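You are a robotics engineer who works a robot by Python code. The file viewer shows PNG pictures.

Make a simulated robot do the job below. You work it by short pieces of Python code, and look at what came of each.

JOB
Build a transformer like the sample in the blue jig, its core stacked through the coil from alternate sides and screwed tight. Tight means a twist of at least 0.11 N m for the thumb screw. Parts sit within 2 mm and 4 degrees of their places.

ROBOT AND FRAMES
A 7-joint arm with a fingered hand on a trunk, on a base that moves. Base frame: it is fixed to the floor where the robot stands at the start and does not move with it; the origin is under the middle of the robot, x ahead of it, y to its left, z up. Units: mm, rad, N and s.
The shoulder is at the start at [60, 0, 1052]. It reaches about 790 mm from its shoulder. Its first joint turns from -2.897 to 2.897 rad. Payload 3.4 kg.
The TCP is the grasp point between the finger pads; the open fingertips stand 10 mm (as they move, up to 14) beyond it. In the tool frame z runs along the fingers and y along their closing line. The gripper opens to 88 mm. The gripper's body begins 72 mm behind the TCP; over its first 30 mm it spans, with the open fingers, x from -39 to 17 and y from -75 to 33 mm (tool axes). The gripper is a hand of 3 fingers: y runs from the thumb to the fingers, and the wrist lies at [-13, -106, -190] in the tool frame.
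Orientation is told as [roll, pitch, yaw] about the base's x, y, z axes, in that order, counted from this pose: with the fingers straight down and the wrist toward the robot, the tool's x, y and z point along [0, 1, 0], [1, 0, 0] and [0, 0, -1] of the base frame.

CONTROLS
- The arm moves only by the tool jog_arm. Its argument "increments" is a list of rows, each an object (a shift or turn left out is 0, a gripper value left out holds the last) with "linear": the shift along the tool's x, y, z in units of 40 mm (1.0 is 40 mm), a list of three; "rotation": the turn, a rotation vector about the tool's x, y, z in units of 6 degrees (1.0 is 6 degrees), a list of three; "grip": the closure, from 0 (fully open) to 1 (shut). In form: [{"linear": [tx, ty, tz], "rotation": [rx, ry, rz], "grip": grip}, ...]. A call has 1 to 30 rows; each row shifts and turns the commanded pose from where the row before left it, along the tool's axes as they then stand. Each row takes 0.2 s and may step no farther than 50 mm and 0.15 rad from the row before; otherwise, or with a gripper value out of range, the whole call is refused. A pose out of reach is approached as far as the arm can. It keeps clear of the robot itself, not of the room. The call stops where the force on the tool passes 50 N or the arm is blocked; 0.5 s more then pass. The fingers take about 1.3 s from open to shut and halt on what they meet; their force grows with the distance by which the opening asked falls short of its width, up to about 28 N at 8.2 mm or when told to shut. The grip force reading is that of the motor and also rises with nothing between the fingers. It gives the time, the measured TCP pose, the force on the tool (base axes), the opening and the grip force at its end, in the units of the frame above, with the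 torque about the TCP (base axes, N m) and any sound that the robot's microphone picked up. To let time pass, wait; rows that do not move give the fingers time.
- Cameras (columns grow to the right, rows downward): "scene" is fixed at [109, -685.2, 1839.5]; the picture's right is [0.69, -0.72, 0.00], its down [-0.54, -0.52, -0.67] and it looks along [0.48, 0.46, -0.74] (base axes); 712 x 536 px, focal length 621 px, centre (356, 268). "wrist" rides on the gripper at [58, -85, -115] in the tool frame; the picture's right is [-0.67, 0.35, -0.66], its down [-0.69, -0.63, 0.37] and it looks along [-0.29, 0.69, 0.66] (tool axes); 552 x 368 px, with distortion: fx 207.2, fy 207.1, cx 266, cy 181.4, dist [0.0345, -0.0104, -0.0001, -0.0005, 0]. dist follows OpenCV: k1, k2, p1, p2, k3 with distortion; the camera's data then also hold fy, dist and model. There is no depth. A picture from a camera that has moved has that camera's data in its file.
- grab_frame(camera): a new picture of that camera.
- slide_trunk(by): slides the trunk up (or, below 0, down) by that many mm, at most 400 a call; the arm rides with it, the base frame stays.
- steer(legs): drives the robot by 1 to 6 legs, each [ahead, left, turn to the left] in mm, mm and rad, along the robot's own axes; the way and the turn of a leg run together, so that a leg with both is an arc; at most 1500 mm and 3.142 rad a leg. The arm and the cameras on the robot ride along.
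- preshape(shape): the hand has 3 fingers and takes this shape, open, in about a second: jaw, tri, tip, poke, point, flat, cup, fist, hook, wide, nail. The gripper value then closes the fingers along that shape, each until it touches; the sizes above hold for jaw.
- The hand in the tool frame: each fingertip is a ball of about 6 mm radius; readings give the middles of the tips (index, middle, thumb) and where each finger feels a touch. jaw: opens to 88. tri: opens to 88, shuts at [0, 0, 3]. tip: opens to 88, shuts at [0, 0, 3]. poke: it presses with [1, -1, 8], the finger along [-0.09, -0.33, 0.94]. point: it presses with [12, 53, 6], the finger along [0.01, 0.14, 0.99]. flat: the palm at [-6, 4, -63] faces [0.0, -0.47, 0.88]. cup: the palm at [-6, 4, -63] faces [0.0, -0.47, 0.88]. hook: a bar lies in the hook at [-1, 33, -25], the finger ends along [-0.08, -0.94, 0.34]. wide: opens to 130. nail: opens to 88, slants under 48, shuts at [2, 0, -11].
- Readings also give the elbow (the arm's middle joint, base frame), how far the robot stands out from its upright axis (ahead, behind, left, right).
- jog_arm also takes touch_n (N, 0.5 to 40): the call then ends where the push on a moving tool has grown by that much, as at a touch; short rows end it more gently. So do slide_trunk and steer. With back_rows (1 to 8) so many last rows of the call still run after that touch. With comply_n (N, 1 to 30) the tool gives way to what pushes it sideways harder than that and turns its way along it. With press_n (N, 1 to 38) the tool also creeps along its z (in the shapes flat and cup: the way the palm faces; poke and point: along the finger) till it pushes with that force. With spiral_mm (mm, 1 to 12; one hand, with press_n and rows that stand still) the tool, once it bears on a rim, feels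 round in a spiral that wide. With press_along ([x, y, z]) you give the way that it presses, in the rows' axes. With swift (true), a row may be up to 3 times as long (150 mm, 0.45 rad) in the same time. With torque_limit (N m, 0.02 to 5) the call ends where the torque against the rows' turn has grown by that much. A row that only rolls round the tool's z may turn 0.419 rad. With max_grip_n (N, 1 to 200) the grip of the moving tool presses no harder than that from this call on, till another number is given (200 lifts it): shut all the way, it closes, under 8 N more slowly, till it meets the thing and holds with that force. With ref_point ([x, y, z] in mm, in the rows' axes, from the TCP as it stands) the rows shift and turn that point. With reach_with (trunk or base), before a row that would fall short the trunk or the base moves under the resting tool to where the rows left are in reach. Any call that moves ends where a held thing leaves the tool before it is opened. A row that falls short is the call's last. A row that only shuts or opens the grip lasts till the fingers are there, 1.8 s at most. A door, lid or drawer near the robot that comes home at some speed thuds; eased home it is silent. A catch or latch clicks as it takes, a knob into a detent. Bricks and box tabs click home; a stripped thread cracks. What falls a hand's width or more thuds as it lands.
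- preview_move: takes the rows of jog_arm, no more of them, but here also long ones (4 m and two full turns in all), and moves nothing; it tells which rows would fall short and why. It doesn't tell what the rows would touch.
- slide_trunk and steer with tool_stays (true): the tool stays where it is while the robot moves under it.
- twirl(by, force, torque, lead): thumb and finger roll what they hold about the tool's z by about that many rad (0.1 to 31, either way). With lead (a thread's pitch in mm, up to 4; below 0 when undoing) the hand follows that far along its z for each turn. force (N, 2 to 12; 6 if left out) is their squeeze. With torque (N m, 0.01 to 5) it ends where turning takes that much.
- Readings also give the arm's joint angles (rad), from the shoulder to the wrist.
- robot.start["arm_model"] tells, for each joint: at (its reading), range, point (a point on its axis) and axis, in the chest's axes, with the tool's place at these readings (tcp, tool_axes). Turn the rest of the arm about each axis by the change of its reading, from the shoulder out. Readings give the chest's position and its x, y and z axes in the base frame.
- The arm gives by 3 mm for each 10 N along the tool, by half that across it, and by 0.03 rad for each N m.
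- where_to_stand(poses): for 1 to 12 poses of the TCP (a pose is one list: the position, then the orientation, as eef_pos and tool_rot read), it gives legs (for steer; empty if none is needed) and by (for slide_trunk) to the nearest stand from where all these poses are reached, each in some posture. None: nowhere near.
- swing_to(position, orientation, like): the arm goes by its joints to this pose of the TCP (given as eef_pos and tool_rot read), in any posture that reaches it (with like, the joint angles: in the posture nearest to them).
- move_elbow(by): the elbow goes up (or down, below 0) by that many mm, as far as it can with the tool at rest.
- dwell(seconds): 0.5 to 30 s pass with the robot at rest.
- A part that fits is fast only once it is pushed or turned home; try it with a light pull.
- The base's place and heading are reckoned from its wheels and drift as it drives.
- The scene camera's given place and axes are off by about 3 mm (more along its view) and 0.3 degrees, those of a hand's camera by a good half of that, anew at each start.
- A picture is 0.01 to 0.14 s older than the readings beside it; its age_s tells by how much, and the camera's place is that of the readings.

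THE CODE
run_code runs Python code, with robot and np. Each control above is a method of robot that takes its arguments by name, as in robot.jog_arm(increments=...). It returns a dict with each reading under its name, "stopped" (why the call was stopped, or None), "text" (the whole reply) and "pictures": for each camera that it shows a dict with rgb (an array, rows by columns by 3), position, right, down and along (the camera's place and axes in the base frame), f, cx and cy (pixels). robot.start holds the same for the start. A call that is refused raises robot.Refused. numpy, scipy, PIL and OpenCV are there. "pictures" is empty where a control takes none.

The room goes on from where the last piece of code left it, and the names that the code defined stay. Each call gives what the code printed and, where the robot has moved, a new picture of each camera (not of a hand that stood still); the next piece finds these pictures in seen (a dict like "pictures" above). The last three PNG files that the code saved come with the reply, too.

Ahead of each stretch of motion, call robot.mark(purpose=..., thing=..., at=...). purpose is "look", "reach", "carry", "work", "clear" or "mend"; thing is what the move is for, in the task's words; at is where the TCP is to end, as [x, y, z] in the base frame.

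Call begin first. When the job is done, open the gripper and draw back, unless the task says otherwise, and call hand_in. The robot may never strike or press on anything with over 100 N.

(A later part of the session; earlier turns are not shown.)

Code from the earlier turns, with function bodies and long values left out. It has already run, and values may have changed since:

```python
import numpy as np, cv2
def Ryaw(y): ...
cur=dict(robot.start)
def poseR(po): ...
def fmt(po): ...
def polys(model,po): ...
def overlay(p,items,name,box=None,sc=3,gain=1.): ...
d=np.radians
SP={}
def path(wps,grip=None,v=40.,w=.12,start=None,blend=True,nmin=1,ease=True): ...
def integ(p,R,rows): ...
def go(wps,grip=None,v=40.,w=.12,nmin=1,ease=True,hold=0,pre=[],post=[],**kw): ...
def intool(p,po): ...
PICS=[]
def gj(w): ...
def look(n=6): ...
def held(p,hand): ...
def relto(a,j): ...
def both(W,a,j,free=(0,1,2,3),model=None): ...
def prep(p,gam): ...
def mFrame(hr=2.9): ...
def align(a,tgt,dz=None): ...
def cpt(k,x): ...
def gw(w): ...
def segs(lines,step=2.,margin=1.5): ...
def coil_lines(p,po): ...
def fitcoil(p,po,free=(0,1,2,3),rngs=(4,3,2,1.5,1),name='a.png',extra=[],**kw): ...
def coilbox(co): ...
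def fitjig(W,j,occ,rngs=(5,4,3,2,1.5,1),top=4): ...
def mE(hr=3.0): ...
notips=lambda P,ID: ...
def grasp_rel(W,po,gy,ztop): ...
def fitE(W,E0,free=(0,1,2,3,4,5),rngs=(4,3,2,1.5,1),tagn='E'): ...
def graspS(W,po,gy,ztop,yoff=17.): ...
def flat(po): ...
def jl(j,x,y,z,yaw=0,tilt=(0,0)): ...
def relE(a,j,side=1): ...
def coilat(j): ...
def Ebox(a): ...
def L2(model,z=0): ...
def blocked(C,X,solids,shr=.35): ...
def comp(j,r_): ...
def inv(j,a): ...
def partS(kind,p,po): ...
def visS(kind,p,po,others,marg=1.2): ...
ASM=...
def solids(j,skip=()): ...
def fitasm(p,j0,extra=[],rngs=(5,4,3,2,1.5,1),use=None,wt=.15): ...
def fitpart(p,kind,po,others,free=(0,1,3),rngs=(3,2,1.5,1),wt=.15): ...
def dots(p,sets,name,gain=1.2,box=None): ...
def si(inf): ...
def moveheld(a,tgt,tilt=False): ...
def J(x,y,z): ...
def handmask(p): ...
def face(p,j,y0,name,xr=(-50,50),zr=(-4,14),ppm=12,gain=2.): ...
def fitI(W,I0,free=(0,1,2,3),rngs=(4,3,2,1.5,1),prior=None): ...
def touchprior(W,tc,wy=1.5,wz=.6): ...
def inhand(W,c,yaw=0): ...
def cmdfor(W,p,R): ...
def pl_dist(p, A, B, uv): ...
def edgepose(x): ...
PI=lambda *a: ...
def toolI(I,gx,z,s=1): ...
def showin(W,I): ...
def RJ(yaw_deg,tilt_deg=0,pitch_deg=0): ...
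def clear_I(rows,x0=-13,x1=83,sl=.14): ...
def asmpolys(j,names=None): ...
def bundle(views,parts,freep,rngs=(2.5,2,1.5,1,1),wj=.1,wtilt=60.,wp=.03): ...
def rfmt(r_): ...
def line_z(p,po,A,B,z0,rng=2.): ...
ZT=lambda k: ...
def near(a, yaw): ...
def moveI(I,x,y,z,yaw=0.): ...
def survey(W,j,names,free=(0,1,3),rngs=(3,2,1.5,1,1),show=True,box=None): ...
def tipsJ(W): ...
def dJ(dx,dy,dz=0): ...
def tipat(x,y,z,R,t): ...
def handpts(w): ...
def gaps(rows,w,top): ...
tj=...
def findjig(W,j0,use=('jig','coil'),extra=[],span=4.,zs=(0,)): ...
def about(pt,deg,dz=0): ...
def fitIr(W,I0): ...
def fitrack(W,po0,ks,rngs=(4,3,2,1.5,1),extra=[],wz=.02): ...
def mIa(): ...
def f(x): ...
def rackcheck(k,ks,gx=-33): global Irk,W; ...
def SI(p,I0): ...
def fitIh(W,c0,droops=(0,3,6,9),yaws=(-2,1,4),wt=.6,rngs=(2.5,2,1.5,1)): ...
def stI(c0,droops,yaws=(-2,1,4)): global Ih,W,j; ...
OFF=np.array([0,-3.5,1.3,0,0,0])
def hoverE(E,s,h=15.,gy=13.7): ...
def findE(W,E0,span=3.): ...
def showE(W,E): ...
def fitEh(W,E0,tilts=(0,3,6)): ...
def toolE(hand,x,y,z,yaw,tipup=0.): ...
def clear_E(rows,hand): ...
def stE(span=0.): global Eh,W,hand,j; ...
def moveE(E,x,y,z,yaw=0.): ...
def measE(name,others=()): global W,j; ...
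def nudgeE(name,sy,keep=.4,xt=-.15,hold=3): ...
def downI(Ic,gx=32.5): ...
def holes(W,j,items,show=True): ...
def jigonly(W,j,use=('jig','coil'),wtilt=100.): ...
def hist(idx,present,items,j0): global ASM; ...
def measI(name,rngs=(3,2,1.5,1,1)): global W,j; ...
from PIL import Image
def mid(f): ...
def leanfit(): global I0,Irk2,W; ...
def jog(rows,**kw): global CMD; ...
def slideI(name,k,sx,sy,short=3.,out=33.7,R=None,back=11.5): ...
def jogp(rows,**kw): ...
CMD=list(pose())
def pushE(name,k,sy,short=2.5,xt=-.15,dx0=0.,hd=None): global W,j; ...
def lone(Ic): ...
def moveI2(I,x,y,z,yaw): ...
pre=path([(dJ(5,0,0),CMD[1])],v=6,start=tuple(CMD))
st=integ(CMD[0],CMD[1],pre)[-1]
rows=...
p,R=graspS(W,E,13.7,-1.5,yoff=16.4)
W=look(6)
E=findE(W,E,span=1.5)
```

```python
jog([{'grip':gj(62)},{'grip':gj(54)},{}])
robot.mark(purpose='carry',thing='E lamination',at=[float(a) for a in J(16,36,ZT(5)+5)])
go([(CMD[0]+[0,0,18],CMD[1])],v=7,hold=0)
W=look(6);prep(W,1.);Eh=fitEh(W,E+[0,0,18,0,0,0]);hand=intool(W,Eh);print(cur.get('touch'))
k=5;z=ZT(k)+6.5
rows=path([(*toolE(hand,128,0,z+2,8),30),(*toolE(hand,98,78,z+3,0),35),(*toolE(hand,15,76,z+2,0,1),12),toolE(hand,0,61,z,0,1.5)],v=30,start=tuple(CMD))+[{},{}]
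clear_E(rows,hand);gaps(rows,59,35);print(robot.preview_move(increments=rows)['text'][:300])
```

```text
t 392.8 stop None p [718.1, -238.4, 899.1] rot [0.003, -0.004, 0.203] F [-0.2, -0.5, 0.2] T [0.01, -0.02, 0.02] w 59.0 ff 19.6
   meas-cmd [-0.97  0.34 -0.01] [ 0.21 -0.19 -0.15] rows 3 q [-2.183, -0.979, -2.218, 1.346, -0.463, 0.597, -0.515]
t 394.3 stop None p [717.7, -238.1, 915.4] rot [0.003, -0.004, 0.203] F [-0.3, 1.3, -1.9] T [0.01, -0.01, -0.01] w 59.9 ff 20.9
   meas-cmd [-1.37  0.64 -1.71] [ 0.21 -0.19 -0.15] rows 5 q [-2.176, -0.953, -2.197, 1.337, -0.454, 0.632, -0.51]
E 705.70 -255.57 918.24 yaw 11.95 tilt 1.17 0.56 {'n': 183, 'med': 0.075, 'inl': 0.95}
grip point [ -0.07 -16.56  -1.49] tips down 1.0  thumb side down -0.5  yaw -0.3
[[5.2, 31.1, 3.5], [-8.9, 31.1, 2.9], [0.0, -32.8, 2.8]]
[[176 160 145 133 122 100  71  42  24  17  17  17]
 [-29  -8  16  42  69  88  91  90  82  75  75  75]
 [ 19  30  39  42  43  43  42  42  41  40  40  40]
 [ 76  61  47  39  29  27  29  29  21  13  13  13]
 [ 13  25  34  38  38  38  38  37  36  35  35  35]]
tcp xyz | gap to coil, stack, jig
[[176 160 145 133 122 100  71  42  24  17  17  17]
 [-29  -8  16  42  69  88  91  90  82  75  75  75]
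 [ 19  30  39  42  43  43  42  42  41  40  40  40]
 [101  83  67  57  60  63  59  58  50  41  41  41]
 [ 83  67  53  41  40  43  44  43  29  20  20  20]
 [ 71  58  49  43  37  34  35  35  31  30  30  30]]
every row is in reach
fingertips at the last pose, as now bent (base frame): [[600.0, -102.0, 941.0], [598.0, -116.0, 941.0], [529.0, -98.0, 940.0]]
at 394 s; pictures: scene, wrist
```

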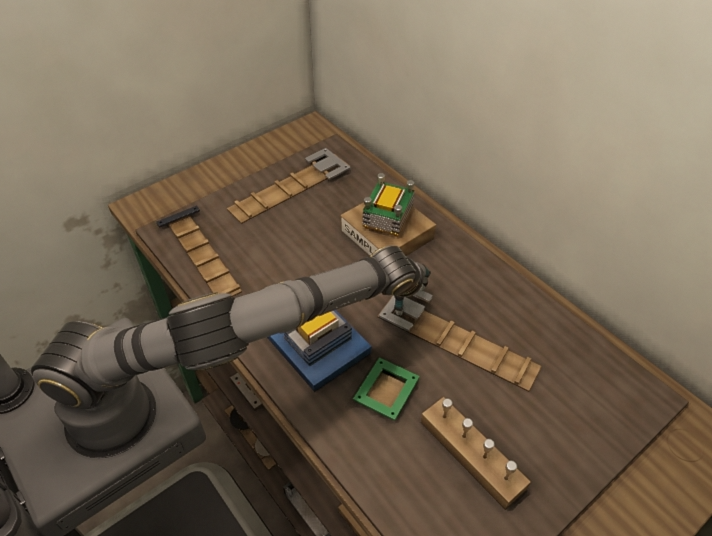

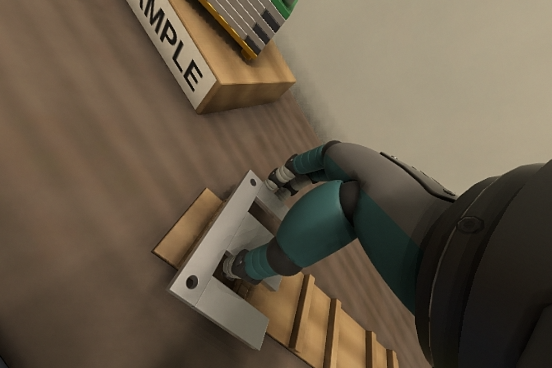

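```python
jog(rows)
stE(2.)
```

```text
t 397.1 stop None p [566.4, -104.8, 943.3] rot [-0.037, -0.012, -0.132] F [-0.2, 0.5, -1.9] T [0.01, -0.05, 0.01] w 58.8 ff 16.5
   meas-cmd [ 0.29 -1.58 -1.17] [ 0.4  -0.19 -0.23] rows 12 q [-1.054, -0.138, -1.126, 2.353, -0.454, 0.209, 0.295]
E 548.21 -114.25 945.93 yaw -7.00 tilt 0.19 -0.29 {'n': 181, 'med': 0.088, 'inl': 0.96}
grip point [  0.36 -16.41  -1.71] tips down 2.4  thumb side down -0.3  yaw -0.5
jig 539.81 -175.99 905.14 yaw -7.16 {'n': 268, 'med': 0.159, 'inl': 0.85}
dx 0.63 dy 62.30 dz 40.80 dyaw 0.16 tilt 0.19 -0.29 
 tip undersides [-39.3  38.2  34.5] [ 0.7 38.3 34.7] [40.7 38.4 34.9] back [  0.5 102.3  35. ] thumb [-18.95  75.6   36.25]
at 397 s; pictures: scene, wrist, w.png
```

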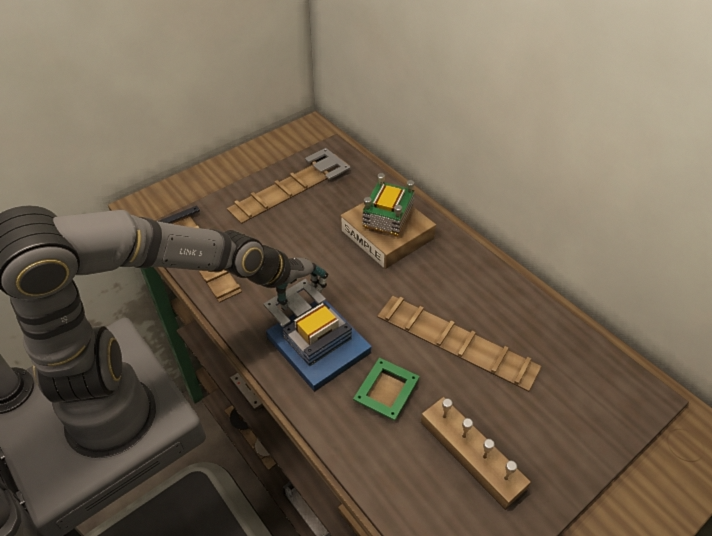

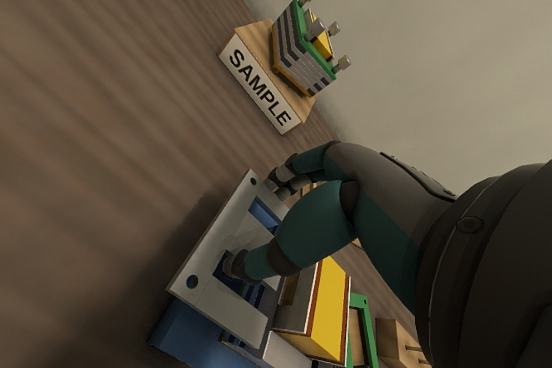

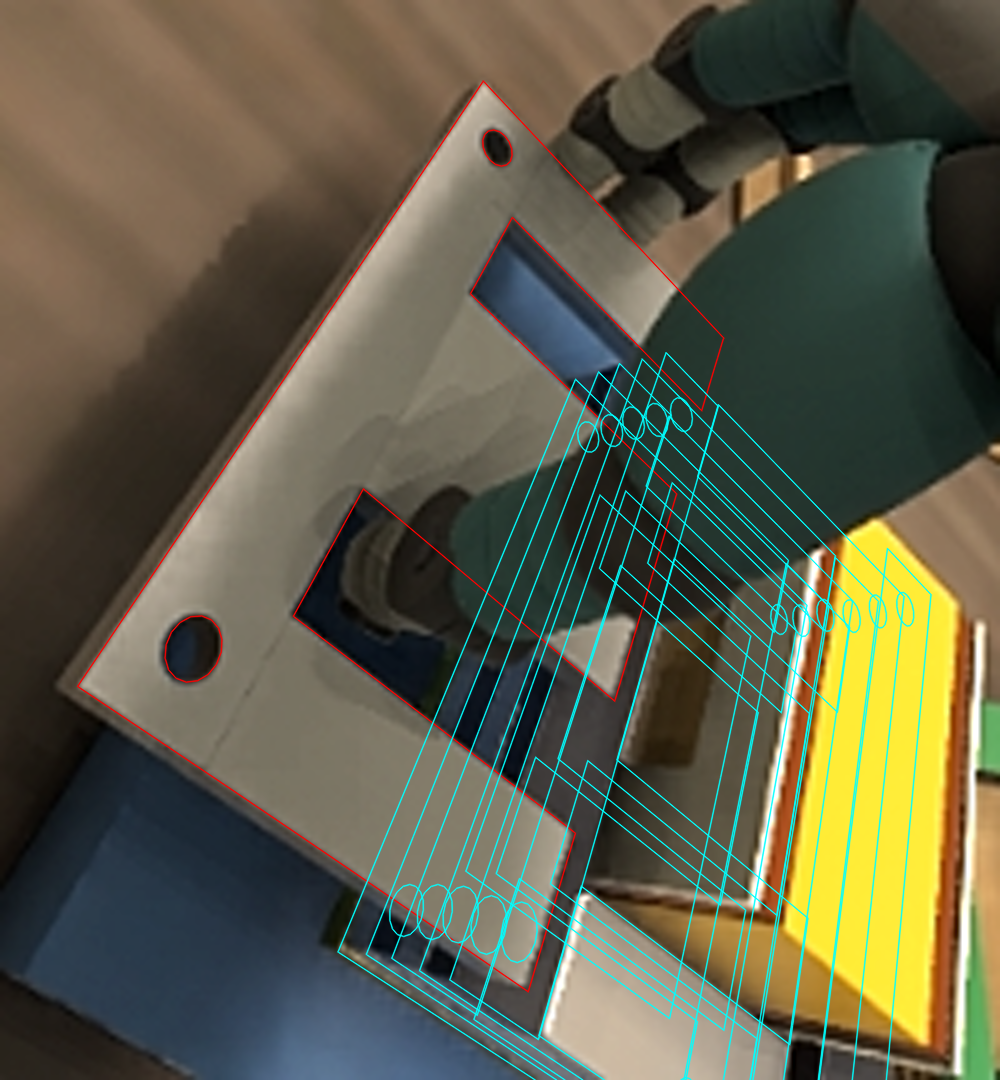

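```python
go([(*moveE(Eh,-.15,53,ZT(k)+5.7),3),moveE(Eh,-.15,23,ZT(k)+6.)],v=5,touch_n=4,hold=2)
stE();print(cur.get('touch'))
```

```text
t 398.9 stop stopped in row 7: the force on the tool changed by as much as was asked; the commanded pose now lies on the row's line, as far along as the tool got p [562.1, -119.7, 943.7] rot [-0.037, -0.01, -0.13] F [0.0, 1.7, -2.4] T [0.0, -0.04, 0.04] w 58.9 ff 16.6
   meas-cmd [-1.17  0.14 -0.55] [ 0.41 -0.08  0.04] rows 12 q [-1.093, -0.173, -1.218, 2.353, -0.429, 0.211, 0.208]
E 545.45 -129.43 945.49 yaw -7.48 tilt 0.97 -0.27 {'n': 190, 'med': 0.08, 'inl': 0.94}
grip point [  1.83 -16.4   -1.7 ] tips down 3.1  thumb side down -0.4  yaw 0.1
jig 541.10 -175.56 905.52 yaw -6.74 {'n': 223, 'med': 0.251, 'inl': 0.83}
dx -1.09 dy 46.32 dz 39.97 dyaw -0.73 tilt 0.97 -0.27 
 tip undersides [-41.4  22.9  33.5] [-1.4 22.4 33.5] [38.6 21.9 33.6] back [-0.6 86.4 34.7] thumb [-20.49  58.24  35.7 ]
[[4.8, 30.7, 2.8], [-9.2, 30.8, 3.1], [1.0, -33.5, 3.7]]
at 399 s; pictures: scene, wrist, w.png
```

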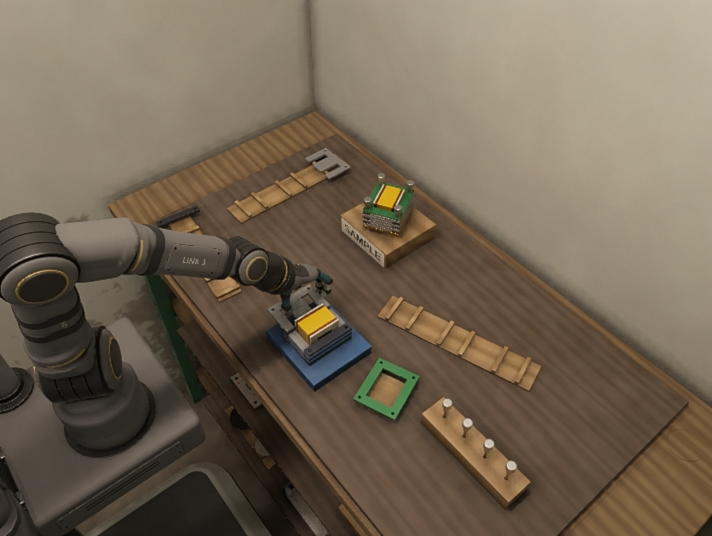

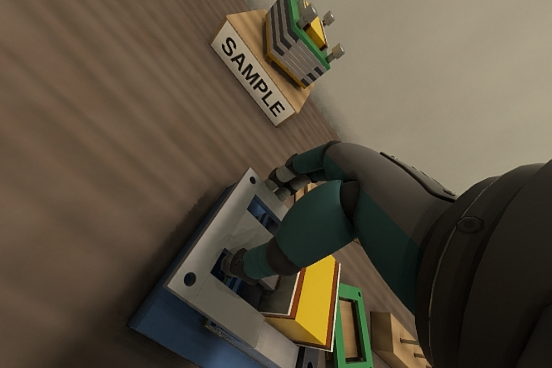

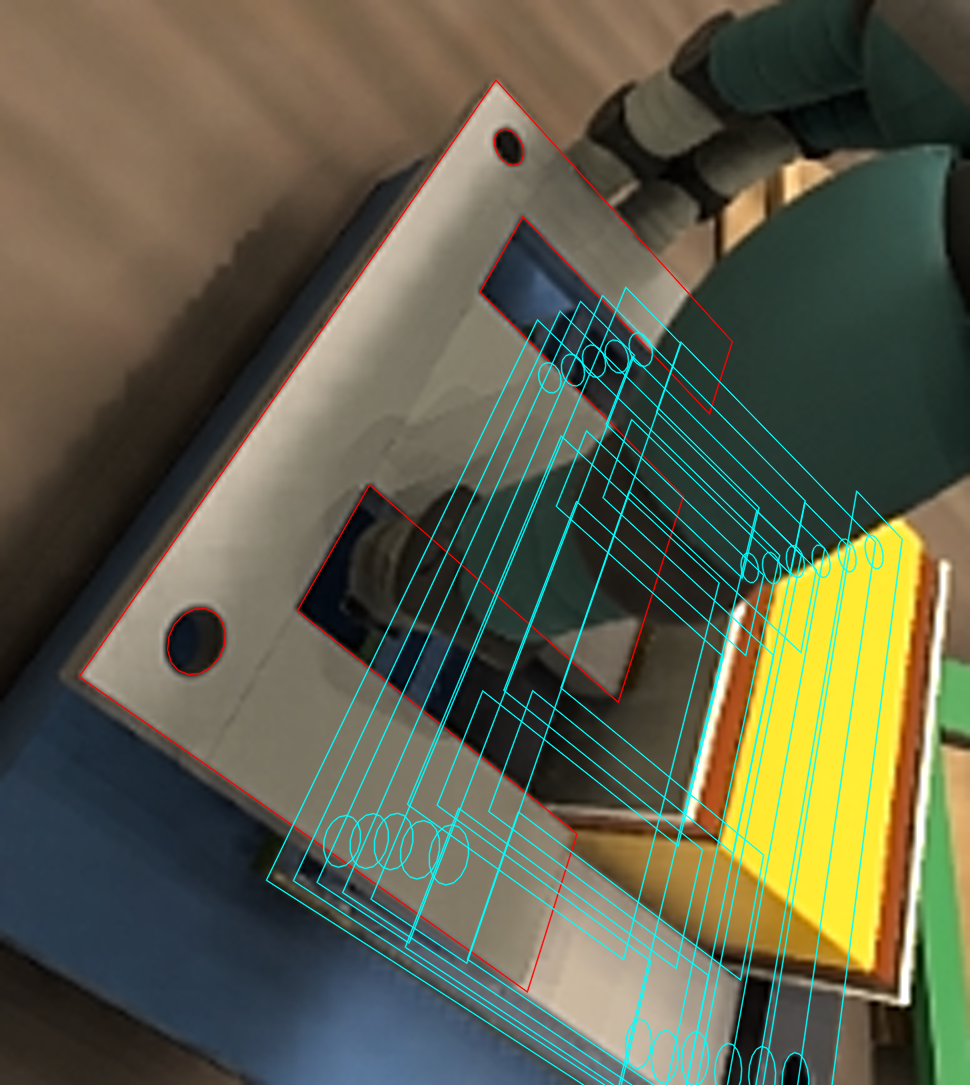

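```python
W=look(10);prep(W,1.)
jp=np.array([539.81,-175.99,905.14,d(-7.1),0,0])
ja,inf=fitasm(W,jp,use=[n for n in ASM if n!='coil'],extra=[('E',Eh)],rngs=(3,2,1.5,1,1));print(fmt(ja),si(inf),relto(Eh,flat(ja)))
jb,inf=fitasm(W,jp,use=['jig'],extra=[('E',Eh)],rngs=(3,2,1.5,1,1));print(fmt(jb),si(inf),relto(Eh,flat(jb)))
jc,inf=fitasm(W,jp,use=['coil'],extra=[('E',Eh)],rngs=(3,2,1.5,1,1));print(fmt(jc),si(inf),relto(Eh,flat(jc)))
Image.fromarray(np.clip(W['rgb'][200:368,190:380]*1.6,0,255).astype(np.uint8)).resize((1140,1008),Image.BICUBIC).save('w.png')
```

```text
540.98 -175.65 905.42 yaw -6.80 {'n': 80, 'med': 0.14, 'inl': 0.85} dx -1.03 dy 46.42 dz 40.07 dyaw -0.67 tilt 0.97 -0.27
540.61 -175.99 905.14 yaw -7.11 {'n': 33, 'med': 0.064, 'inl': 0.97} dx -0.96 dy 46.79 dz 40.35 dyaw -0.36 tilt 0.97 -0.27
541.56 -177.79 904.04 yaw -7.31 {'n': 143, 'med': 0.122, 'inl': 0.93} dx -2.30 dy 48.46 dz 41.45 dyaw -0.17 tilt 0.97 -0.27
at 399 s; pictures: w.png
```

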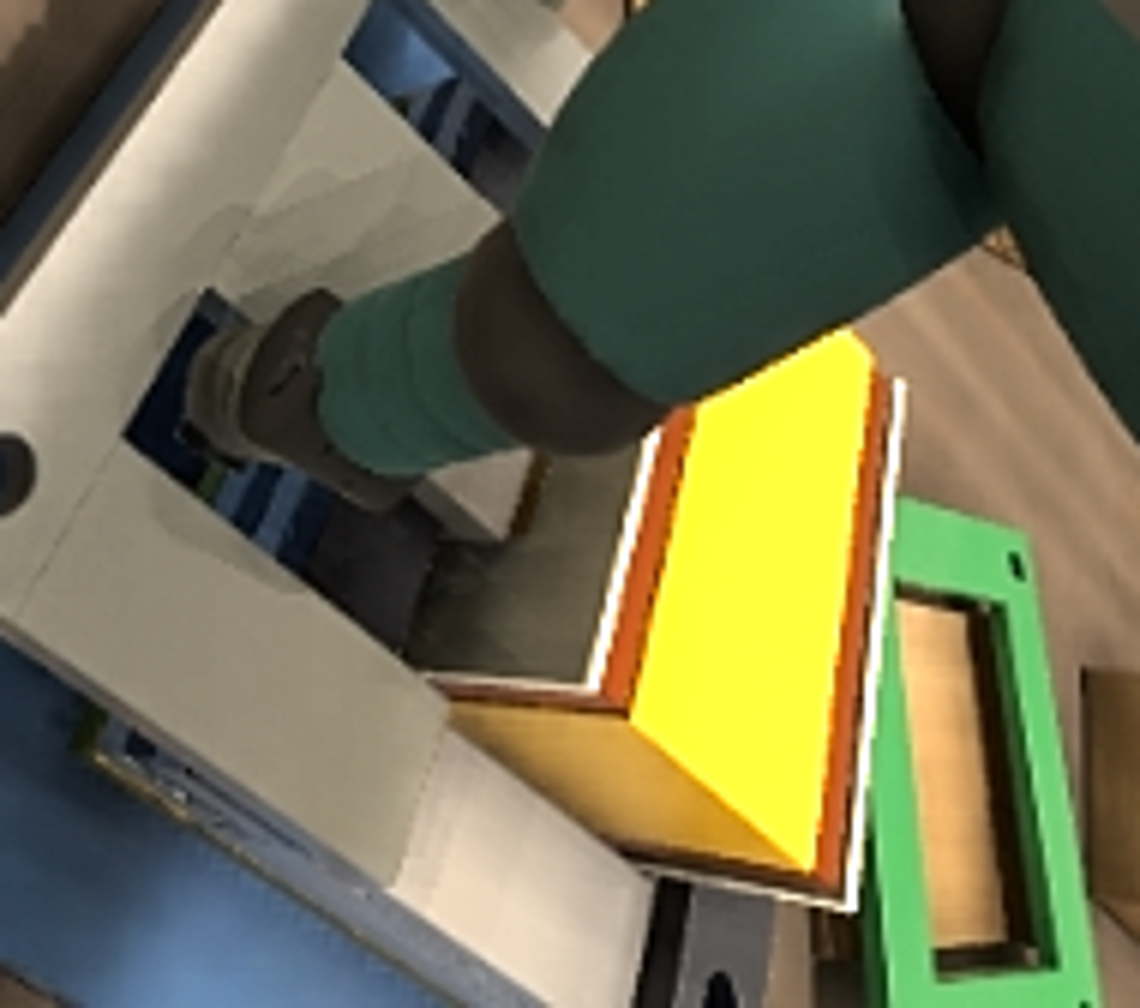

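```python
robot.mark(purpose='mend',thing='E lamination',at=[float(a) for a in dJ(1.2,3,0)])
j=flat(jb);p,R=about(J(0,22.5,0),.35)
go([(dJ(0,2,0),CMD[1],1),(p+poseR(j)@[1.15,3,-.3],R)],v=2,ease=False,hold=3)
def chk():
    global W,Eh,hand,j
    W=look(10);prep(W,1.);Eh=fitEh(W,held(W,hand),tilts=(0,2));hand=intool(W,Eh);jp=j.copy()
    for use in ([n for n in ASM if n!='coil'],['jig'],['coil'],None):
        ja,inf=fitasm(W,jp,use=use,extra=[('E',Eh)],rngs=(3,2,1.5,1,1));print(fmt(ja),si(inf),relto(Eh,flat(ja)))
    j=flat(ja)
chk()
Image.fromarray(np.clip(W['rgb'][200:368,190:380]*1.6,0,255).astype(np.uint8)).resize((1140,1008),Image.BICUBIC).save('w.png')
```

```text
t 400.1 stop None p [563.7, -116.4, 943.8] rot [-0.04, -0.011, -0.121] F [-0.5, -0.3, -1.8] T [-0.01, -0.02, 0.0] w 58.9 ff 16.4
   meas-cmd [-0.88  0.49 -0.15] [ 0.23 -0.11  0.21] rows 5 q [-1.107, -0.166, -1.222, 2.351, -0.421, 0.208, 0.202]
E 546.81 -127.68 945.48 yaw -6.70 tilt 0.17 -0.18 {'n': 186, 'med': 0.077, 'inl': 0.96}
grip point [  0.76 -16.37  -1.79] tips down 2.5  thumb side down -0.4  yaw -0.3
540.87 -175.79 905.30 yaw -6.82 {'n': 76, 'med': 0.132, 'inl': 0.71} dx 0.19 dy 48.47 dz 40.18 dyaw 0.12 tilt 0.17 -0.18
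540.68 -175.96 905.13 yaw -6.97 {'n': 29, 'med': 0.059, 'inl': 1.0} dx 0.23 dy 48.67 dz 40.36 dyaw 0.27 tilt 0.17 -0.18
541.17 -176.73 904.73 yaw -7.20 {'n': 158, 'med': 0.108, 'inl': 0.91} dx -0.55 dy 49.37 dz 40.75 dyaw 0.50 tilt 0.17 -0.18
540.98 -175.70 905.40 yaw -6.77 {'n': 235, 'med': 0.223, 'inl': 0.84} dx 0.13 dy 48.38 dz 40.08 dyaw 0.08 tilt 0.17 -0.18
at 400 s; pictures: scene, wrist, w.png
```

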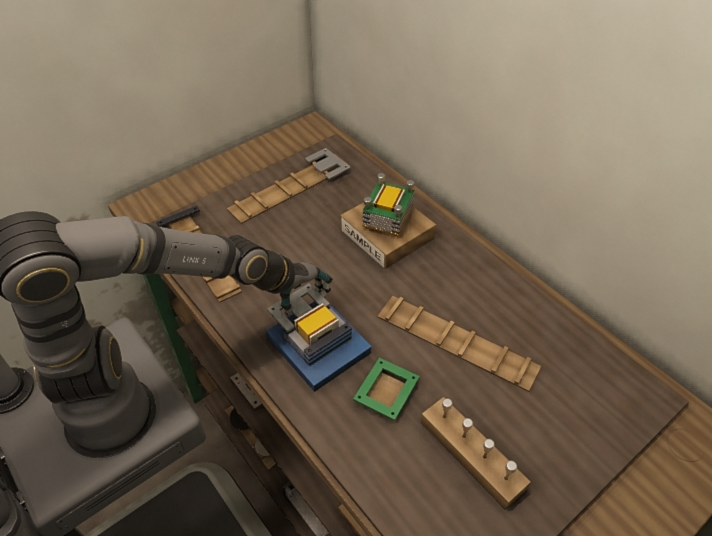

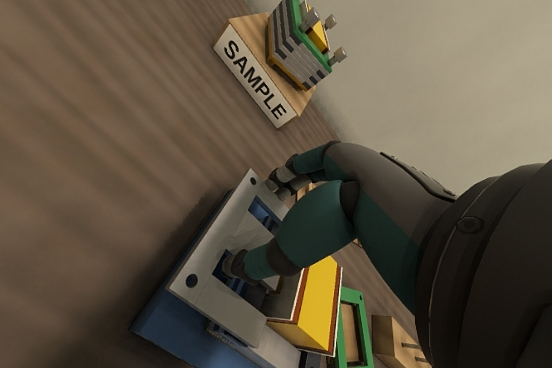

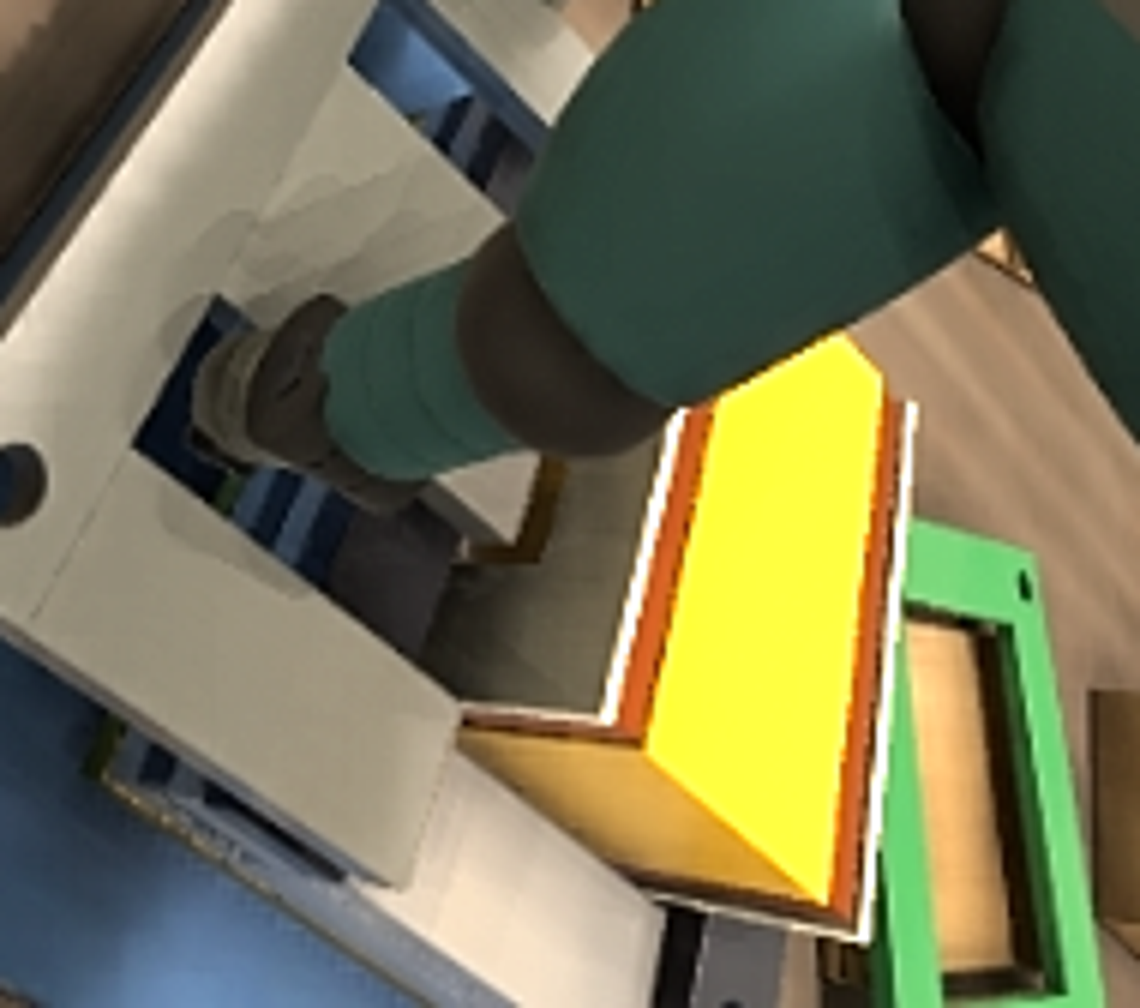

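```python
robot.mark(purpose='carry',thing='E lamination',at=[float(a) for a in J(16,36,ZT(5)+5)])
go([(dJ(.1,-6,0),CMD[1])],v=2.5,ease=False,touch_n=3,hold=2)
chk();print(cur.get('touch'))
```

```text
t 401.3 stop None p [562.8, -123.6, 943.0] rot [-0.04, -0.011, -0.121] F [0.1, 0.0, -2.7] T [-0.02, -0.03, 0.0] w 58.9 ff 16.9
   meas-cmd [-1.17 -0.74 -0.95] [ 0.23 -0.11  0.21] rows 5 q [-1.127, -0.176, -1.262, 2.347, -0.415, 0.208, 0.175]
E 546.47 -134.29 945.46 yaw -5.46 tilt 0.32 -0.08 {'n': 187, 'med': 0.09, 'inl': 0.95}
grip point [  0.15 -16.32  -1.78] tips down 2.7  thumb side down -0.5  yaw -1.5
541.08 -176.04 905.77 yaw -6.96 {'n': 130, 'med': 0.16, 'inl': 0.79} dx 0.30 dy 42.10 dz 39.69 dyaw 1.51 tilt 0.32 -0.08
540.93 -176.14 905.53 yaw -7.06 {'n': 76, 'med': 0.065, 'inl': 0.97} dx 0.35 dy 42.21 dz 39.93 dyaw 1.61 tilt 0.32 -0.08
541.70 -177.33 904.70 yaw -7.18 {'n': 136, 'med': 0.121, 'inl': 0.91} dx -0.64 dy 43.30 dz 40.76 dyaw 1.72 tilt 0.32 -0.08
541.53 -176.31 905.41 yaw -7.13 {'n': 264, 'med': 0.161, 'inl': 0.87} dx -0.31 dy 42.31 dz 40.05 dyaw 1.68 tilt 0.32 -0.08
[[5.2, 30.9, 2.5], [-9.0, 31.1, 2.9], [-0.6, -32.9, 2.8]]
at 401 s; pictures: scene, wrist
```

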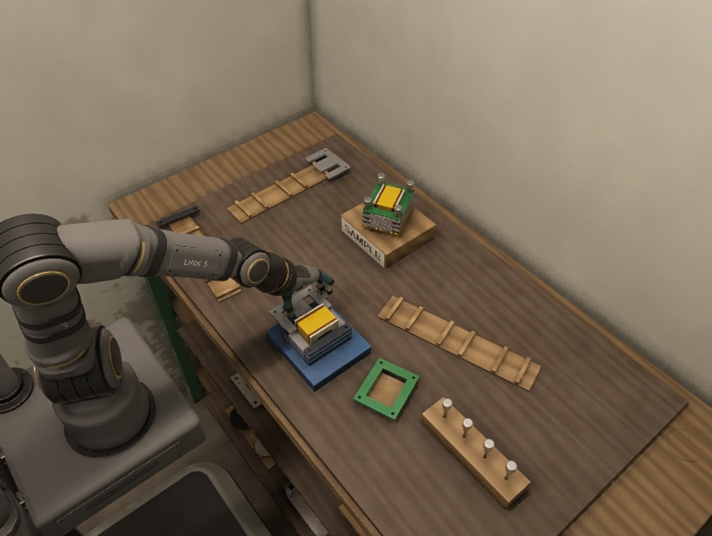

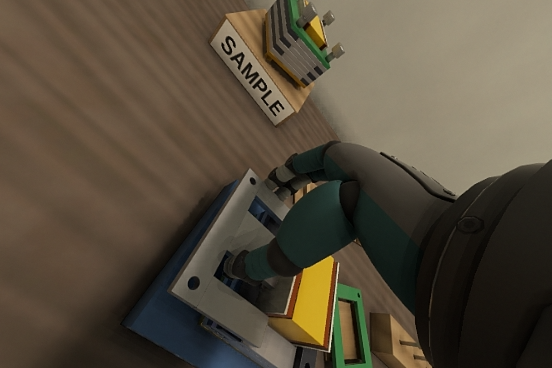

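```python
j=np.array([541.2,-176.15,905.5,d(-7.08),0,0])
go([(*moveE(Eh,-.05,38,ZT(k)+6.,d(.3)),2),moveE(Eh,-.05,23.5,ZT(k)+6.2,d(.3))],v=4,w=.02,touch_n=3,hold=2)
chk();print(cur.get('touch'),tj(W,[0,-36,2.7]))
```

```text
t 403.3 stop None p [561.2, -140.6, 943.6] rot [-0.042, -0.009, -0.146] F [0.5, -0.8, -2.6] T [0.02, -0.05, 0.02] w 58.5 ff 16.1
   meas-cmd [-0.6   1.2  -1.39] [0.13 0.01 0.1 ] rows 9 q [-1.157, -0.187, -1.34, 2.334, -0.403, 0.215, 0.133]
E 544.00 -152.23 946.19 yaw -7.46 tilt 0.67 -0.21 {'n': 179, 'med': 0.09, 'inl': 0.97}
grip point [  0.73 -16.3   -1.53] tips down 3.2  thumb side down -0.3  yaw -0.9
541.06 -176.30 906.31 yaw -6.93 {'n': 184, 'med': 0.101, 'inl': 0.83} dx 0.01 dy 24.26 dz 39.88 dyaw -0.52 tilt 0.67 -0.21
541.02 -176.29 906.39 yaw -6.93 {'n': 107, 'med': 0.045, 'inl': 0.94} dx 0.05 dy 24.24 dz 39.80 dyaw -0.53 tilt 0.67 -0.21
541.57 -177.66 905.13 yaw -7.15 {'n': 104, 'med': 0.12, 'inl': 0.89} dx -0.76 dy 25.54 dz 41.05 dyaw -0.31 tilt 0.67 -0.21
541.28 -176.36 906.12 yaw -6.90 {'n': 285, 'med': 0.132, 'inl': 0.84} dx -0.21 dy 24.28 dz 40.07 dyaw -0.56 tilt 0.67 -0.21
[[5.6, 30.9, 3.0], [-9.0, 31.3, 3.7], [0.0, -33.6, 2.7]] [-19.75  37.56  35.87]
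at 403 s; pictures: scene, wrist
```

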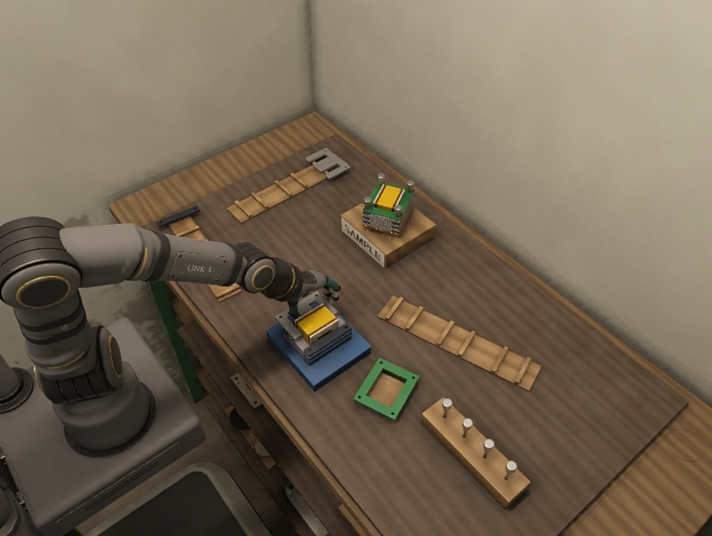

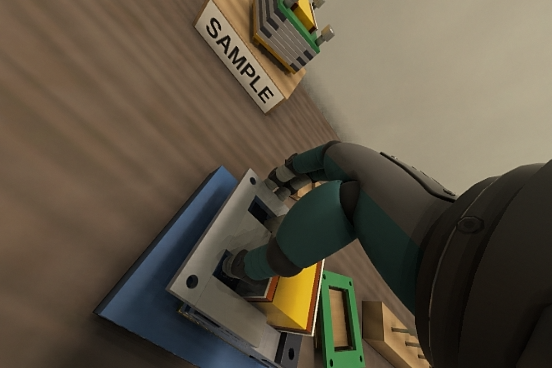

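```python
jog([{'grip':gj(66)},{},{}])
ASM['E5']=(ASM['E1'][0],np.array([-.1,24.2,ZT(5),0,0,0]))
measE('E5',('I4','I5'))
j_=jigonly(W,j,use=('jig',));print(fmt(j_));h=holes(W,j_,[('I5-',-39.9,-31.7,ZT(5)),('E5-',-40,56.2,ZT(5)),('E5+',40,56.2,ZT(5))])
```

```text
t 404.7 stop None p [561.3, -140.4, 944.1] rot [-0.042, -0.009, -0.146] F [0.1, 0.3, -0.4] T [0.0, 0.0, 0.04] w 65.6 ff 0.0
   meas-cmd [-0.5   1.4  -0.89] [0.13 0.01 0.1 ] rows 3 q [-1.155, -0.187, -1.337, 2.332, -0.403, 0.216, 0.133]
jig 540.95 -176.44 905.23 yaw -7.08 tilt 0.48 0.13
  coil dx 0.03 dy -0.25 dz -7.65 dyaw -0.18 (107, 0.13)
  E5 dx -0.27 dy 24.47 dz 34.80 dyaw -0.27 (195, 0.08)
  I4 dx -0.00 dy 28.70 dz 28.80 dyaw 6.00 (6, 0.06)
  I5 dx 0.22 dy -32.19 dz 34.80 dyaw -0.26 (33, 0.11)
[[53.7, 41.2, 37.3], [55.2, 26.4, 37.6], [-23.4, 37.6, 37.1]] None
540.93 -176.49 905.13 yaw -7.06 tilt 0.32 -0.04
  I5- x -39.62 y -32.36 r 3.01 n 16 | per mm of z: -0.24 1.16
  E5- x -39.97 y 56.69 r 3.14 n 16 | per mm of z: -0.24 0.40
  E5+ x 40.05 y 56.30 r 2.98 n 16 | per mm of z: -0.93 0.40
at 405 s; pictures: scene, wrist, w.png
```

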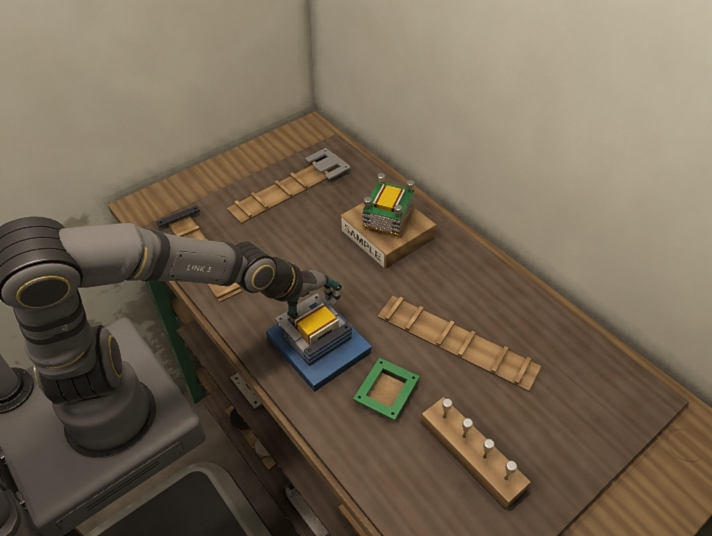

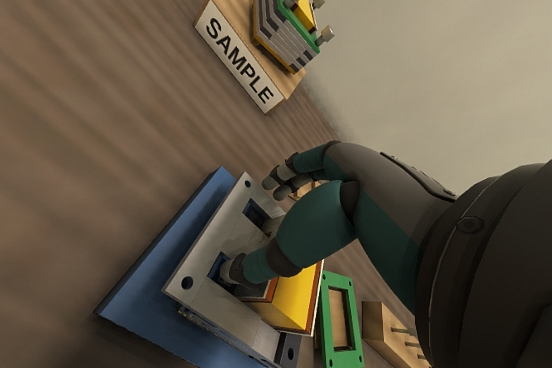

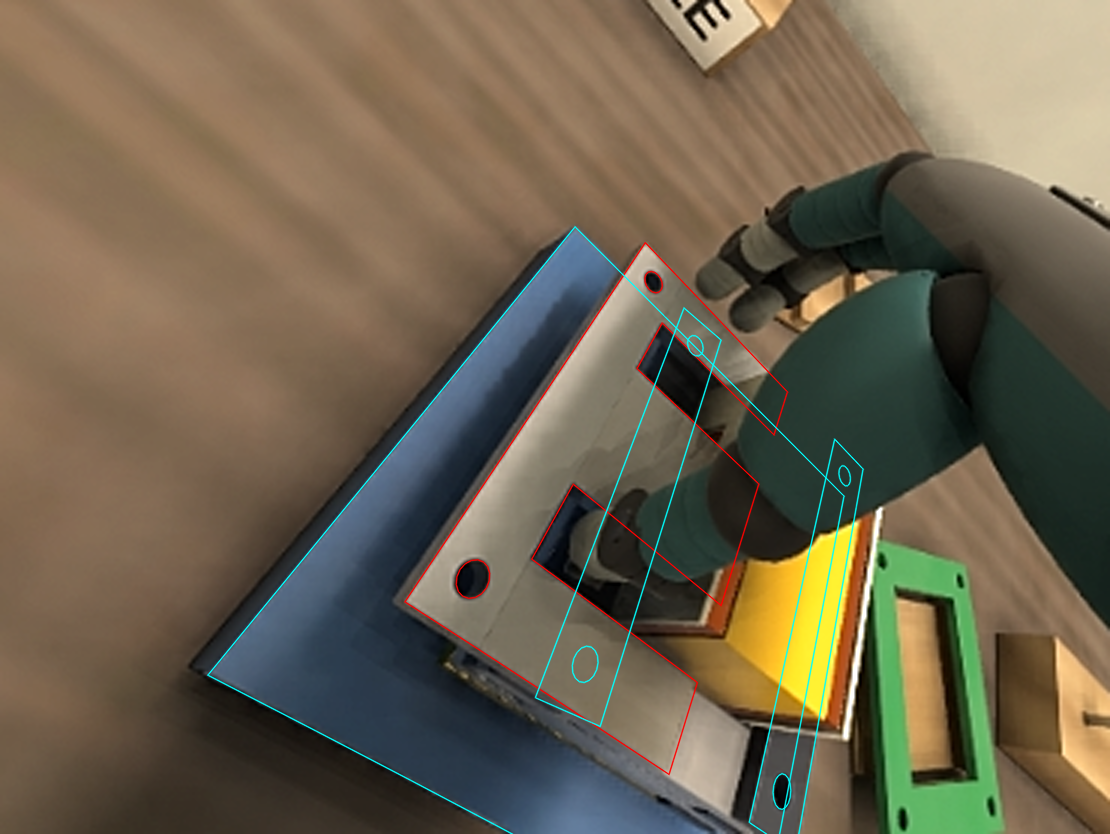

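```python
ASM['I5'][1][[0,1,3]]=[.2,-32.2,0]
pushE('E5',5,1,xt=-.35)
j_=jigonly(W,j);print(fmt(j_));h=holes(W,j_,[('I5-',-39.9,-32.2,ZT(5)),('E5-',-40,34.5,ZT(5)),('E5+',40,34.5,ZT(5))])
```

```text
t 408.2 stop None p [546.7, -123.0, 938.8] rot [0.001, -0.003, -0.015] F [-1.0, 1.0, 0.2] T [-0.01, 0.01, 0.03] w 65.5 ff 0.1
   meas-cmd [-1.03  0.77 -0.13] [ 0.05 -0.17 -0.03] rows 17 q [-1.161, -0.342, -1.34, 2.381, -0.443, 0.241, 0.014]
jig 541.18 -176.44 904.73 yaw -7.07 tilt 0.28 0.04
  coil dx 0.04 dy -0.38 dz -7.65 dyaw 0.00 (104, 0.12)
  E5 dx 0.08 dy 2.09 dz 34.80 dyaw 0.41 (76, 0.06)
[[36.3, 62.3, 31.7], [39.8, 47.8, 31.4], [-39.5, 48.6, 31.8]] [None, None, [-6.4, -40.4, 0.9]]
541.18 -176.39 904.95 yaw -7.04 tilt 0.31 0.03
  I5- x -39.98 y -32.16 r 2.98 n 16 | per mm of z: -0.45 1.18
at 408 s; pictures: scene, wrist, w.png
```

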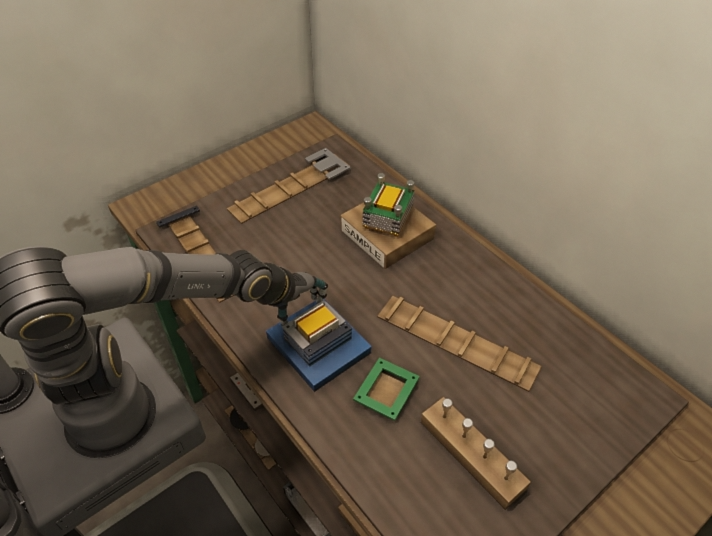

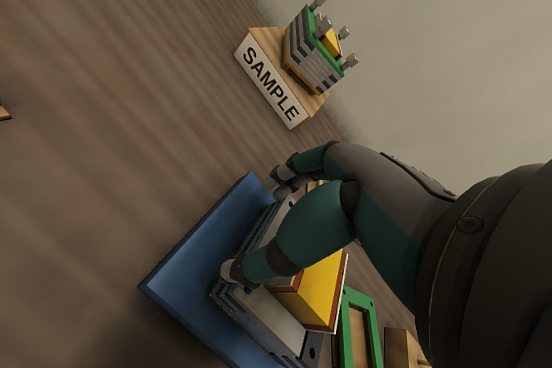

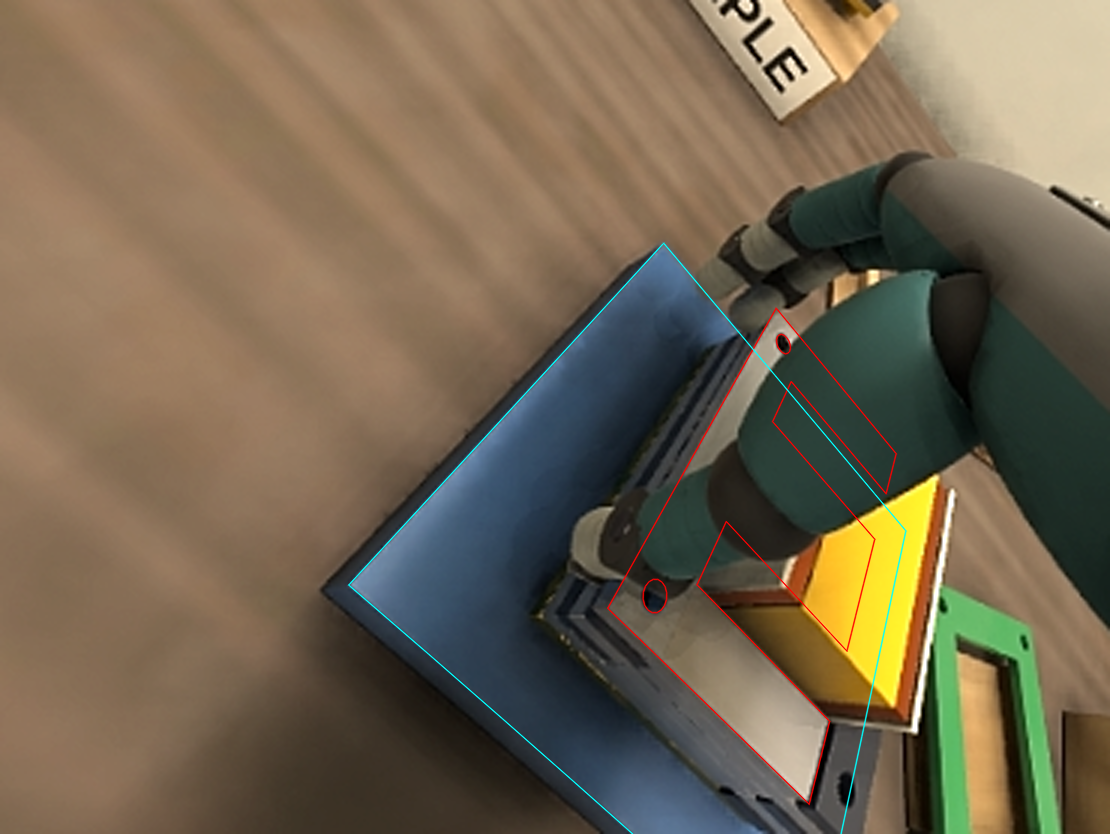

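```python
nudgeE('E5',1,keep=.1,xt=-.35)
measE('E5',('I5',))
j_=jigonly(W,j);h=holes(W,j_,[('I5-',-39.9,-32.2,ZT(5)),('E5+',39.6,32,ZT(5))])
```

```text
t 409.3 stop None p [547.1, -124.1, 938.5] rot [-0.001, -0.004, -0.025] F [0.3, 1.0, 0.4] T [0.0, 0.05, 0.02] w 65.6 ff 0.2
   meas-cmd [-0.32  1.64 -0.43] [-0.06 -0.23 -0.2 ] rows 5 q [-1.157, -0.337, -1.342, 2.379, -0.442, 0.239, 0.017]
jig 540.78 -176.67 904.08 yaw -7.05 tilt 0.50 -0.11
  coil dx 0.42 dy -1.06 dz -7.65 dyaw -0.15 (104, 0.09)
  E5 dx 0.37 dy 0.08 dz 34.80 dyaw 0.27 (78, 0.06)
  I5 dx 0.38 dy -33.40 dz 34.80 dyaw -0.14 (37, 0.12)
[[36.7, 60.2, 32.4], [40.1, 45.8, 32.1], [-39.2, 47.2, 32.4]] None
  I5- x -39.98 y -32.36 r 2.99 n 16 | per mm of z: -0.45 1.17
at 409 s; pictures: scene, wrist, w.png
```

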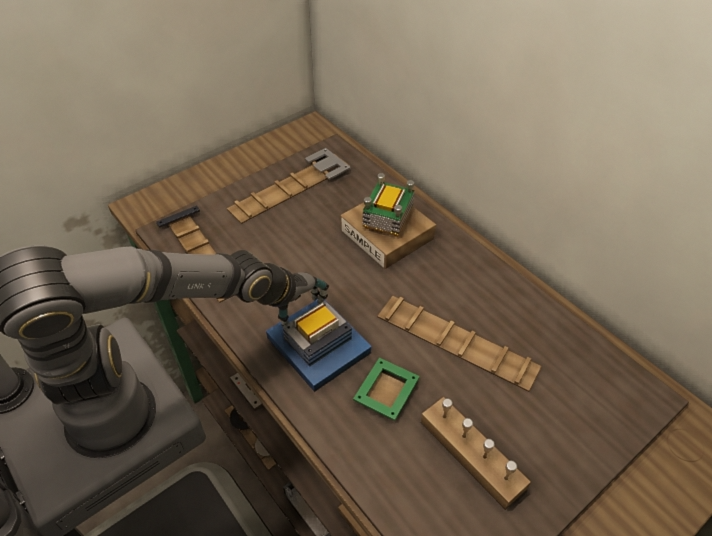

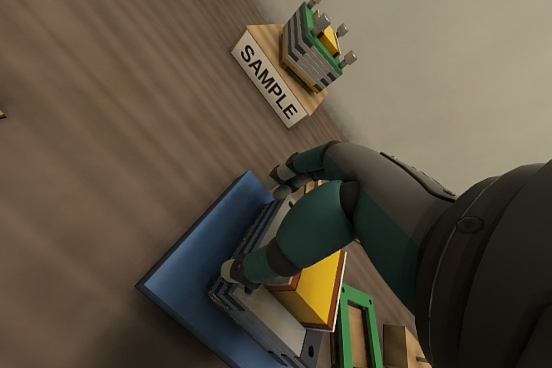

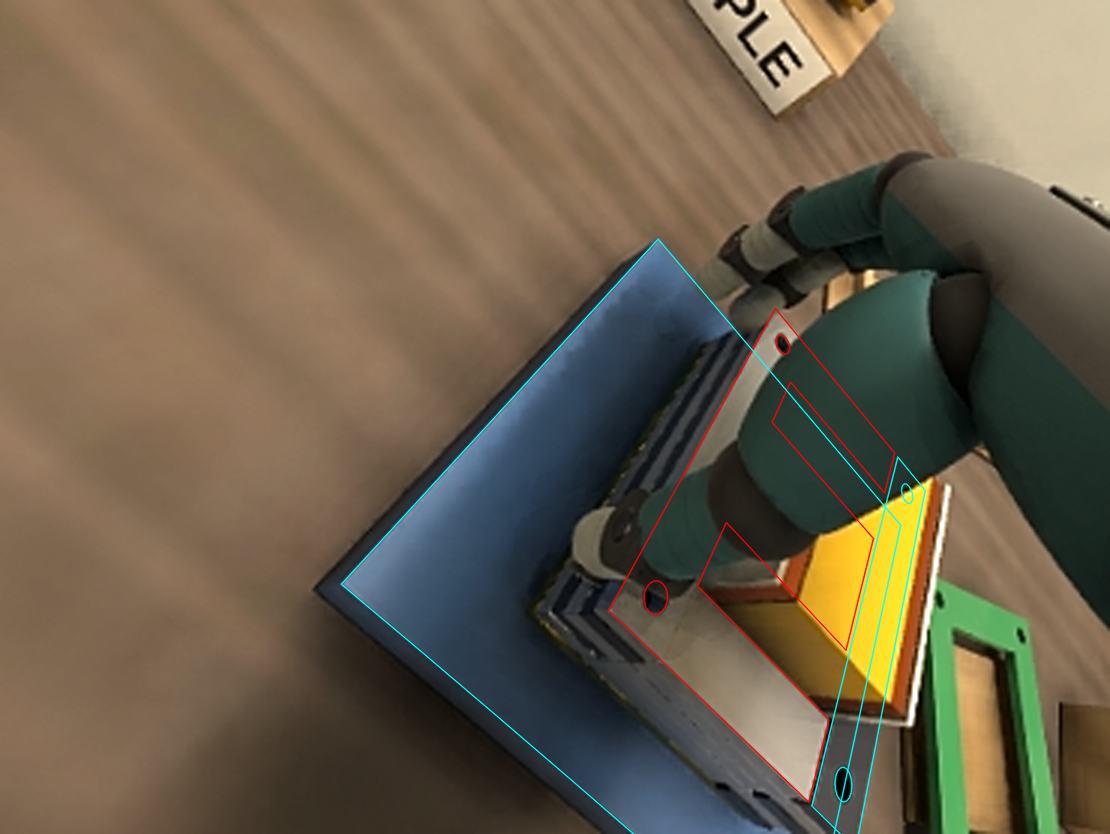

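```python
def measF(names,wt=100.):
    prep(W,1.);Js,Rl,st=bundle([(W,j,list(ASM),[])],ASM,{n:(0,1,3) for n in names},rngs=(2,1.5,1,1),wtilt=wt)
    print('jig',fmt(Js[0]));[print(' ',n,rfmt(Rl[n]),st.get((0,n))) for n in names];return Js[0],Rl
ASM['E5'][1][[0,1,3]]=[0,.7,0]
for wt in(30,100,300): j_,Rl=measF(['E5','I5'],wt)
Wk=W;W=PICS[-2];ASM['E5'][1][1]=2.1;measF(['E5','I5']);W=Wk;ASM['E5'][1][1]=.7
Image.fromarray(np.clip(W['rgb'][270:368,200:340]*1.8,0,255).astype(np.uint8)).resize((1120,784),Image.BICUBIC).save('w.png')
```

```text
jig 540.61 -176.48 904.82 yaw -7.06 tilt 0.68 0.04
  E5 dx 0.09 dy 0.47 dz 34.80 dyaw 0.26 (77, 0.08)
  I5 dx 0.14 dy -32.72 dz 34.80 dyaw -0.33 (37, 0.11)
jig 540.63 -176.57 904.90 yaw -7.08 tilt 0.33 0.01
  E5 dx 0.09 dy 0.26 dz 34.80 dyaw 0.19 (77, 0.08)
  I5 dx 0.06 dy -32.27 dz 34.80 dyaw 0.11 (37, 0.14)
jig 540.62 -176.63 904.97 yaw -7.11 tilt 0.07 -0.00
  E5 dx 0.11 dy 0.12 dz 34.80 dyaw 0.16 (77, 0.09)
  I5 dx 0.01 dy -31.68 dz 34.80 dyaw 0.72 (37, 0.19)
jig 541.17 -176.39 904.95 yaw -7.05 tilt 0.32 0.04
  E5 dx 0.01 dy 2.19 dz 34.80 dyaw 0.39 (76, 0.08)
  I5 dx 0.04 dy -32.18 dz 34.80 dyaw -0.15 (35, 0.11)
at 409 s; pictures: w.png
```

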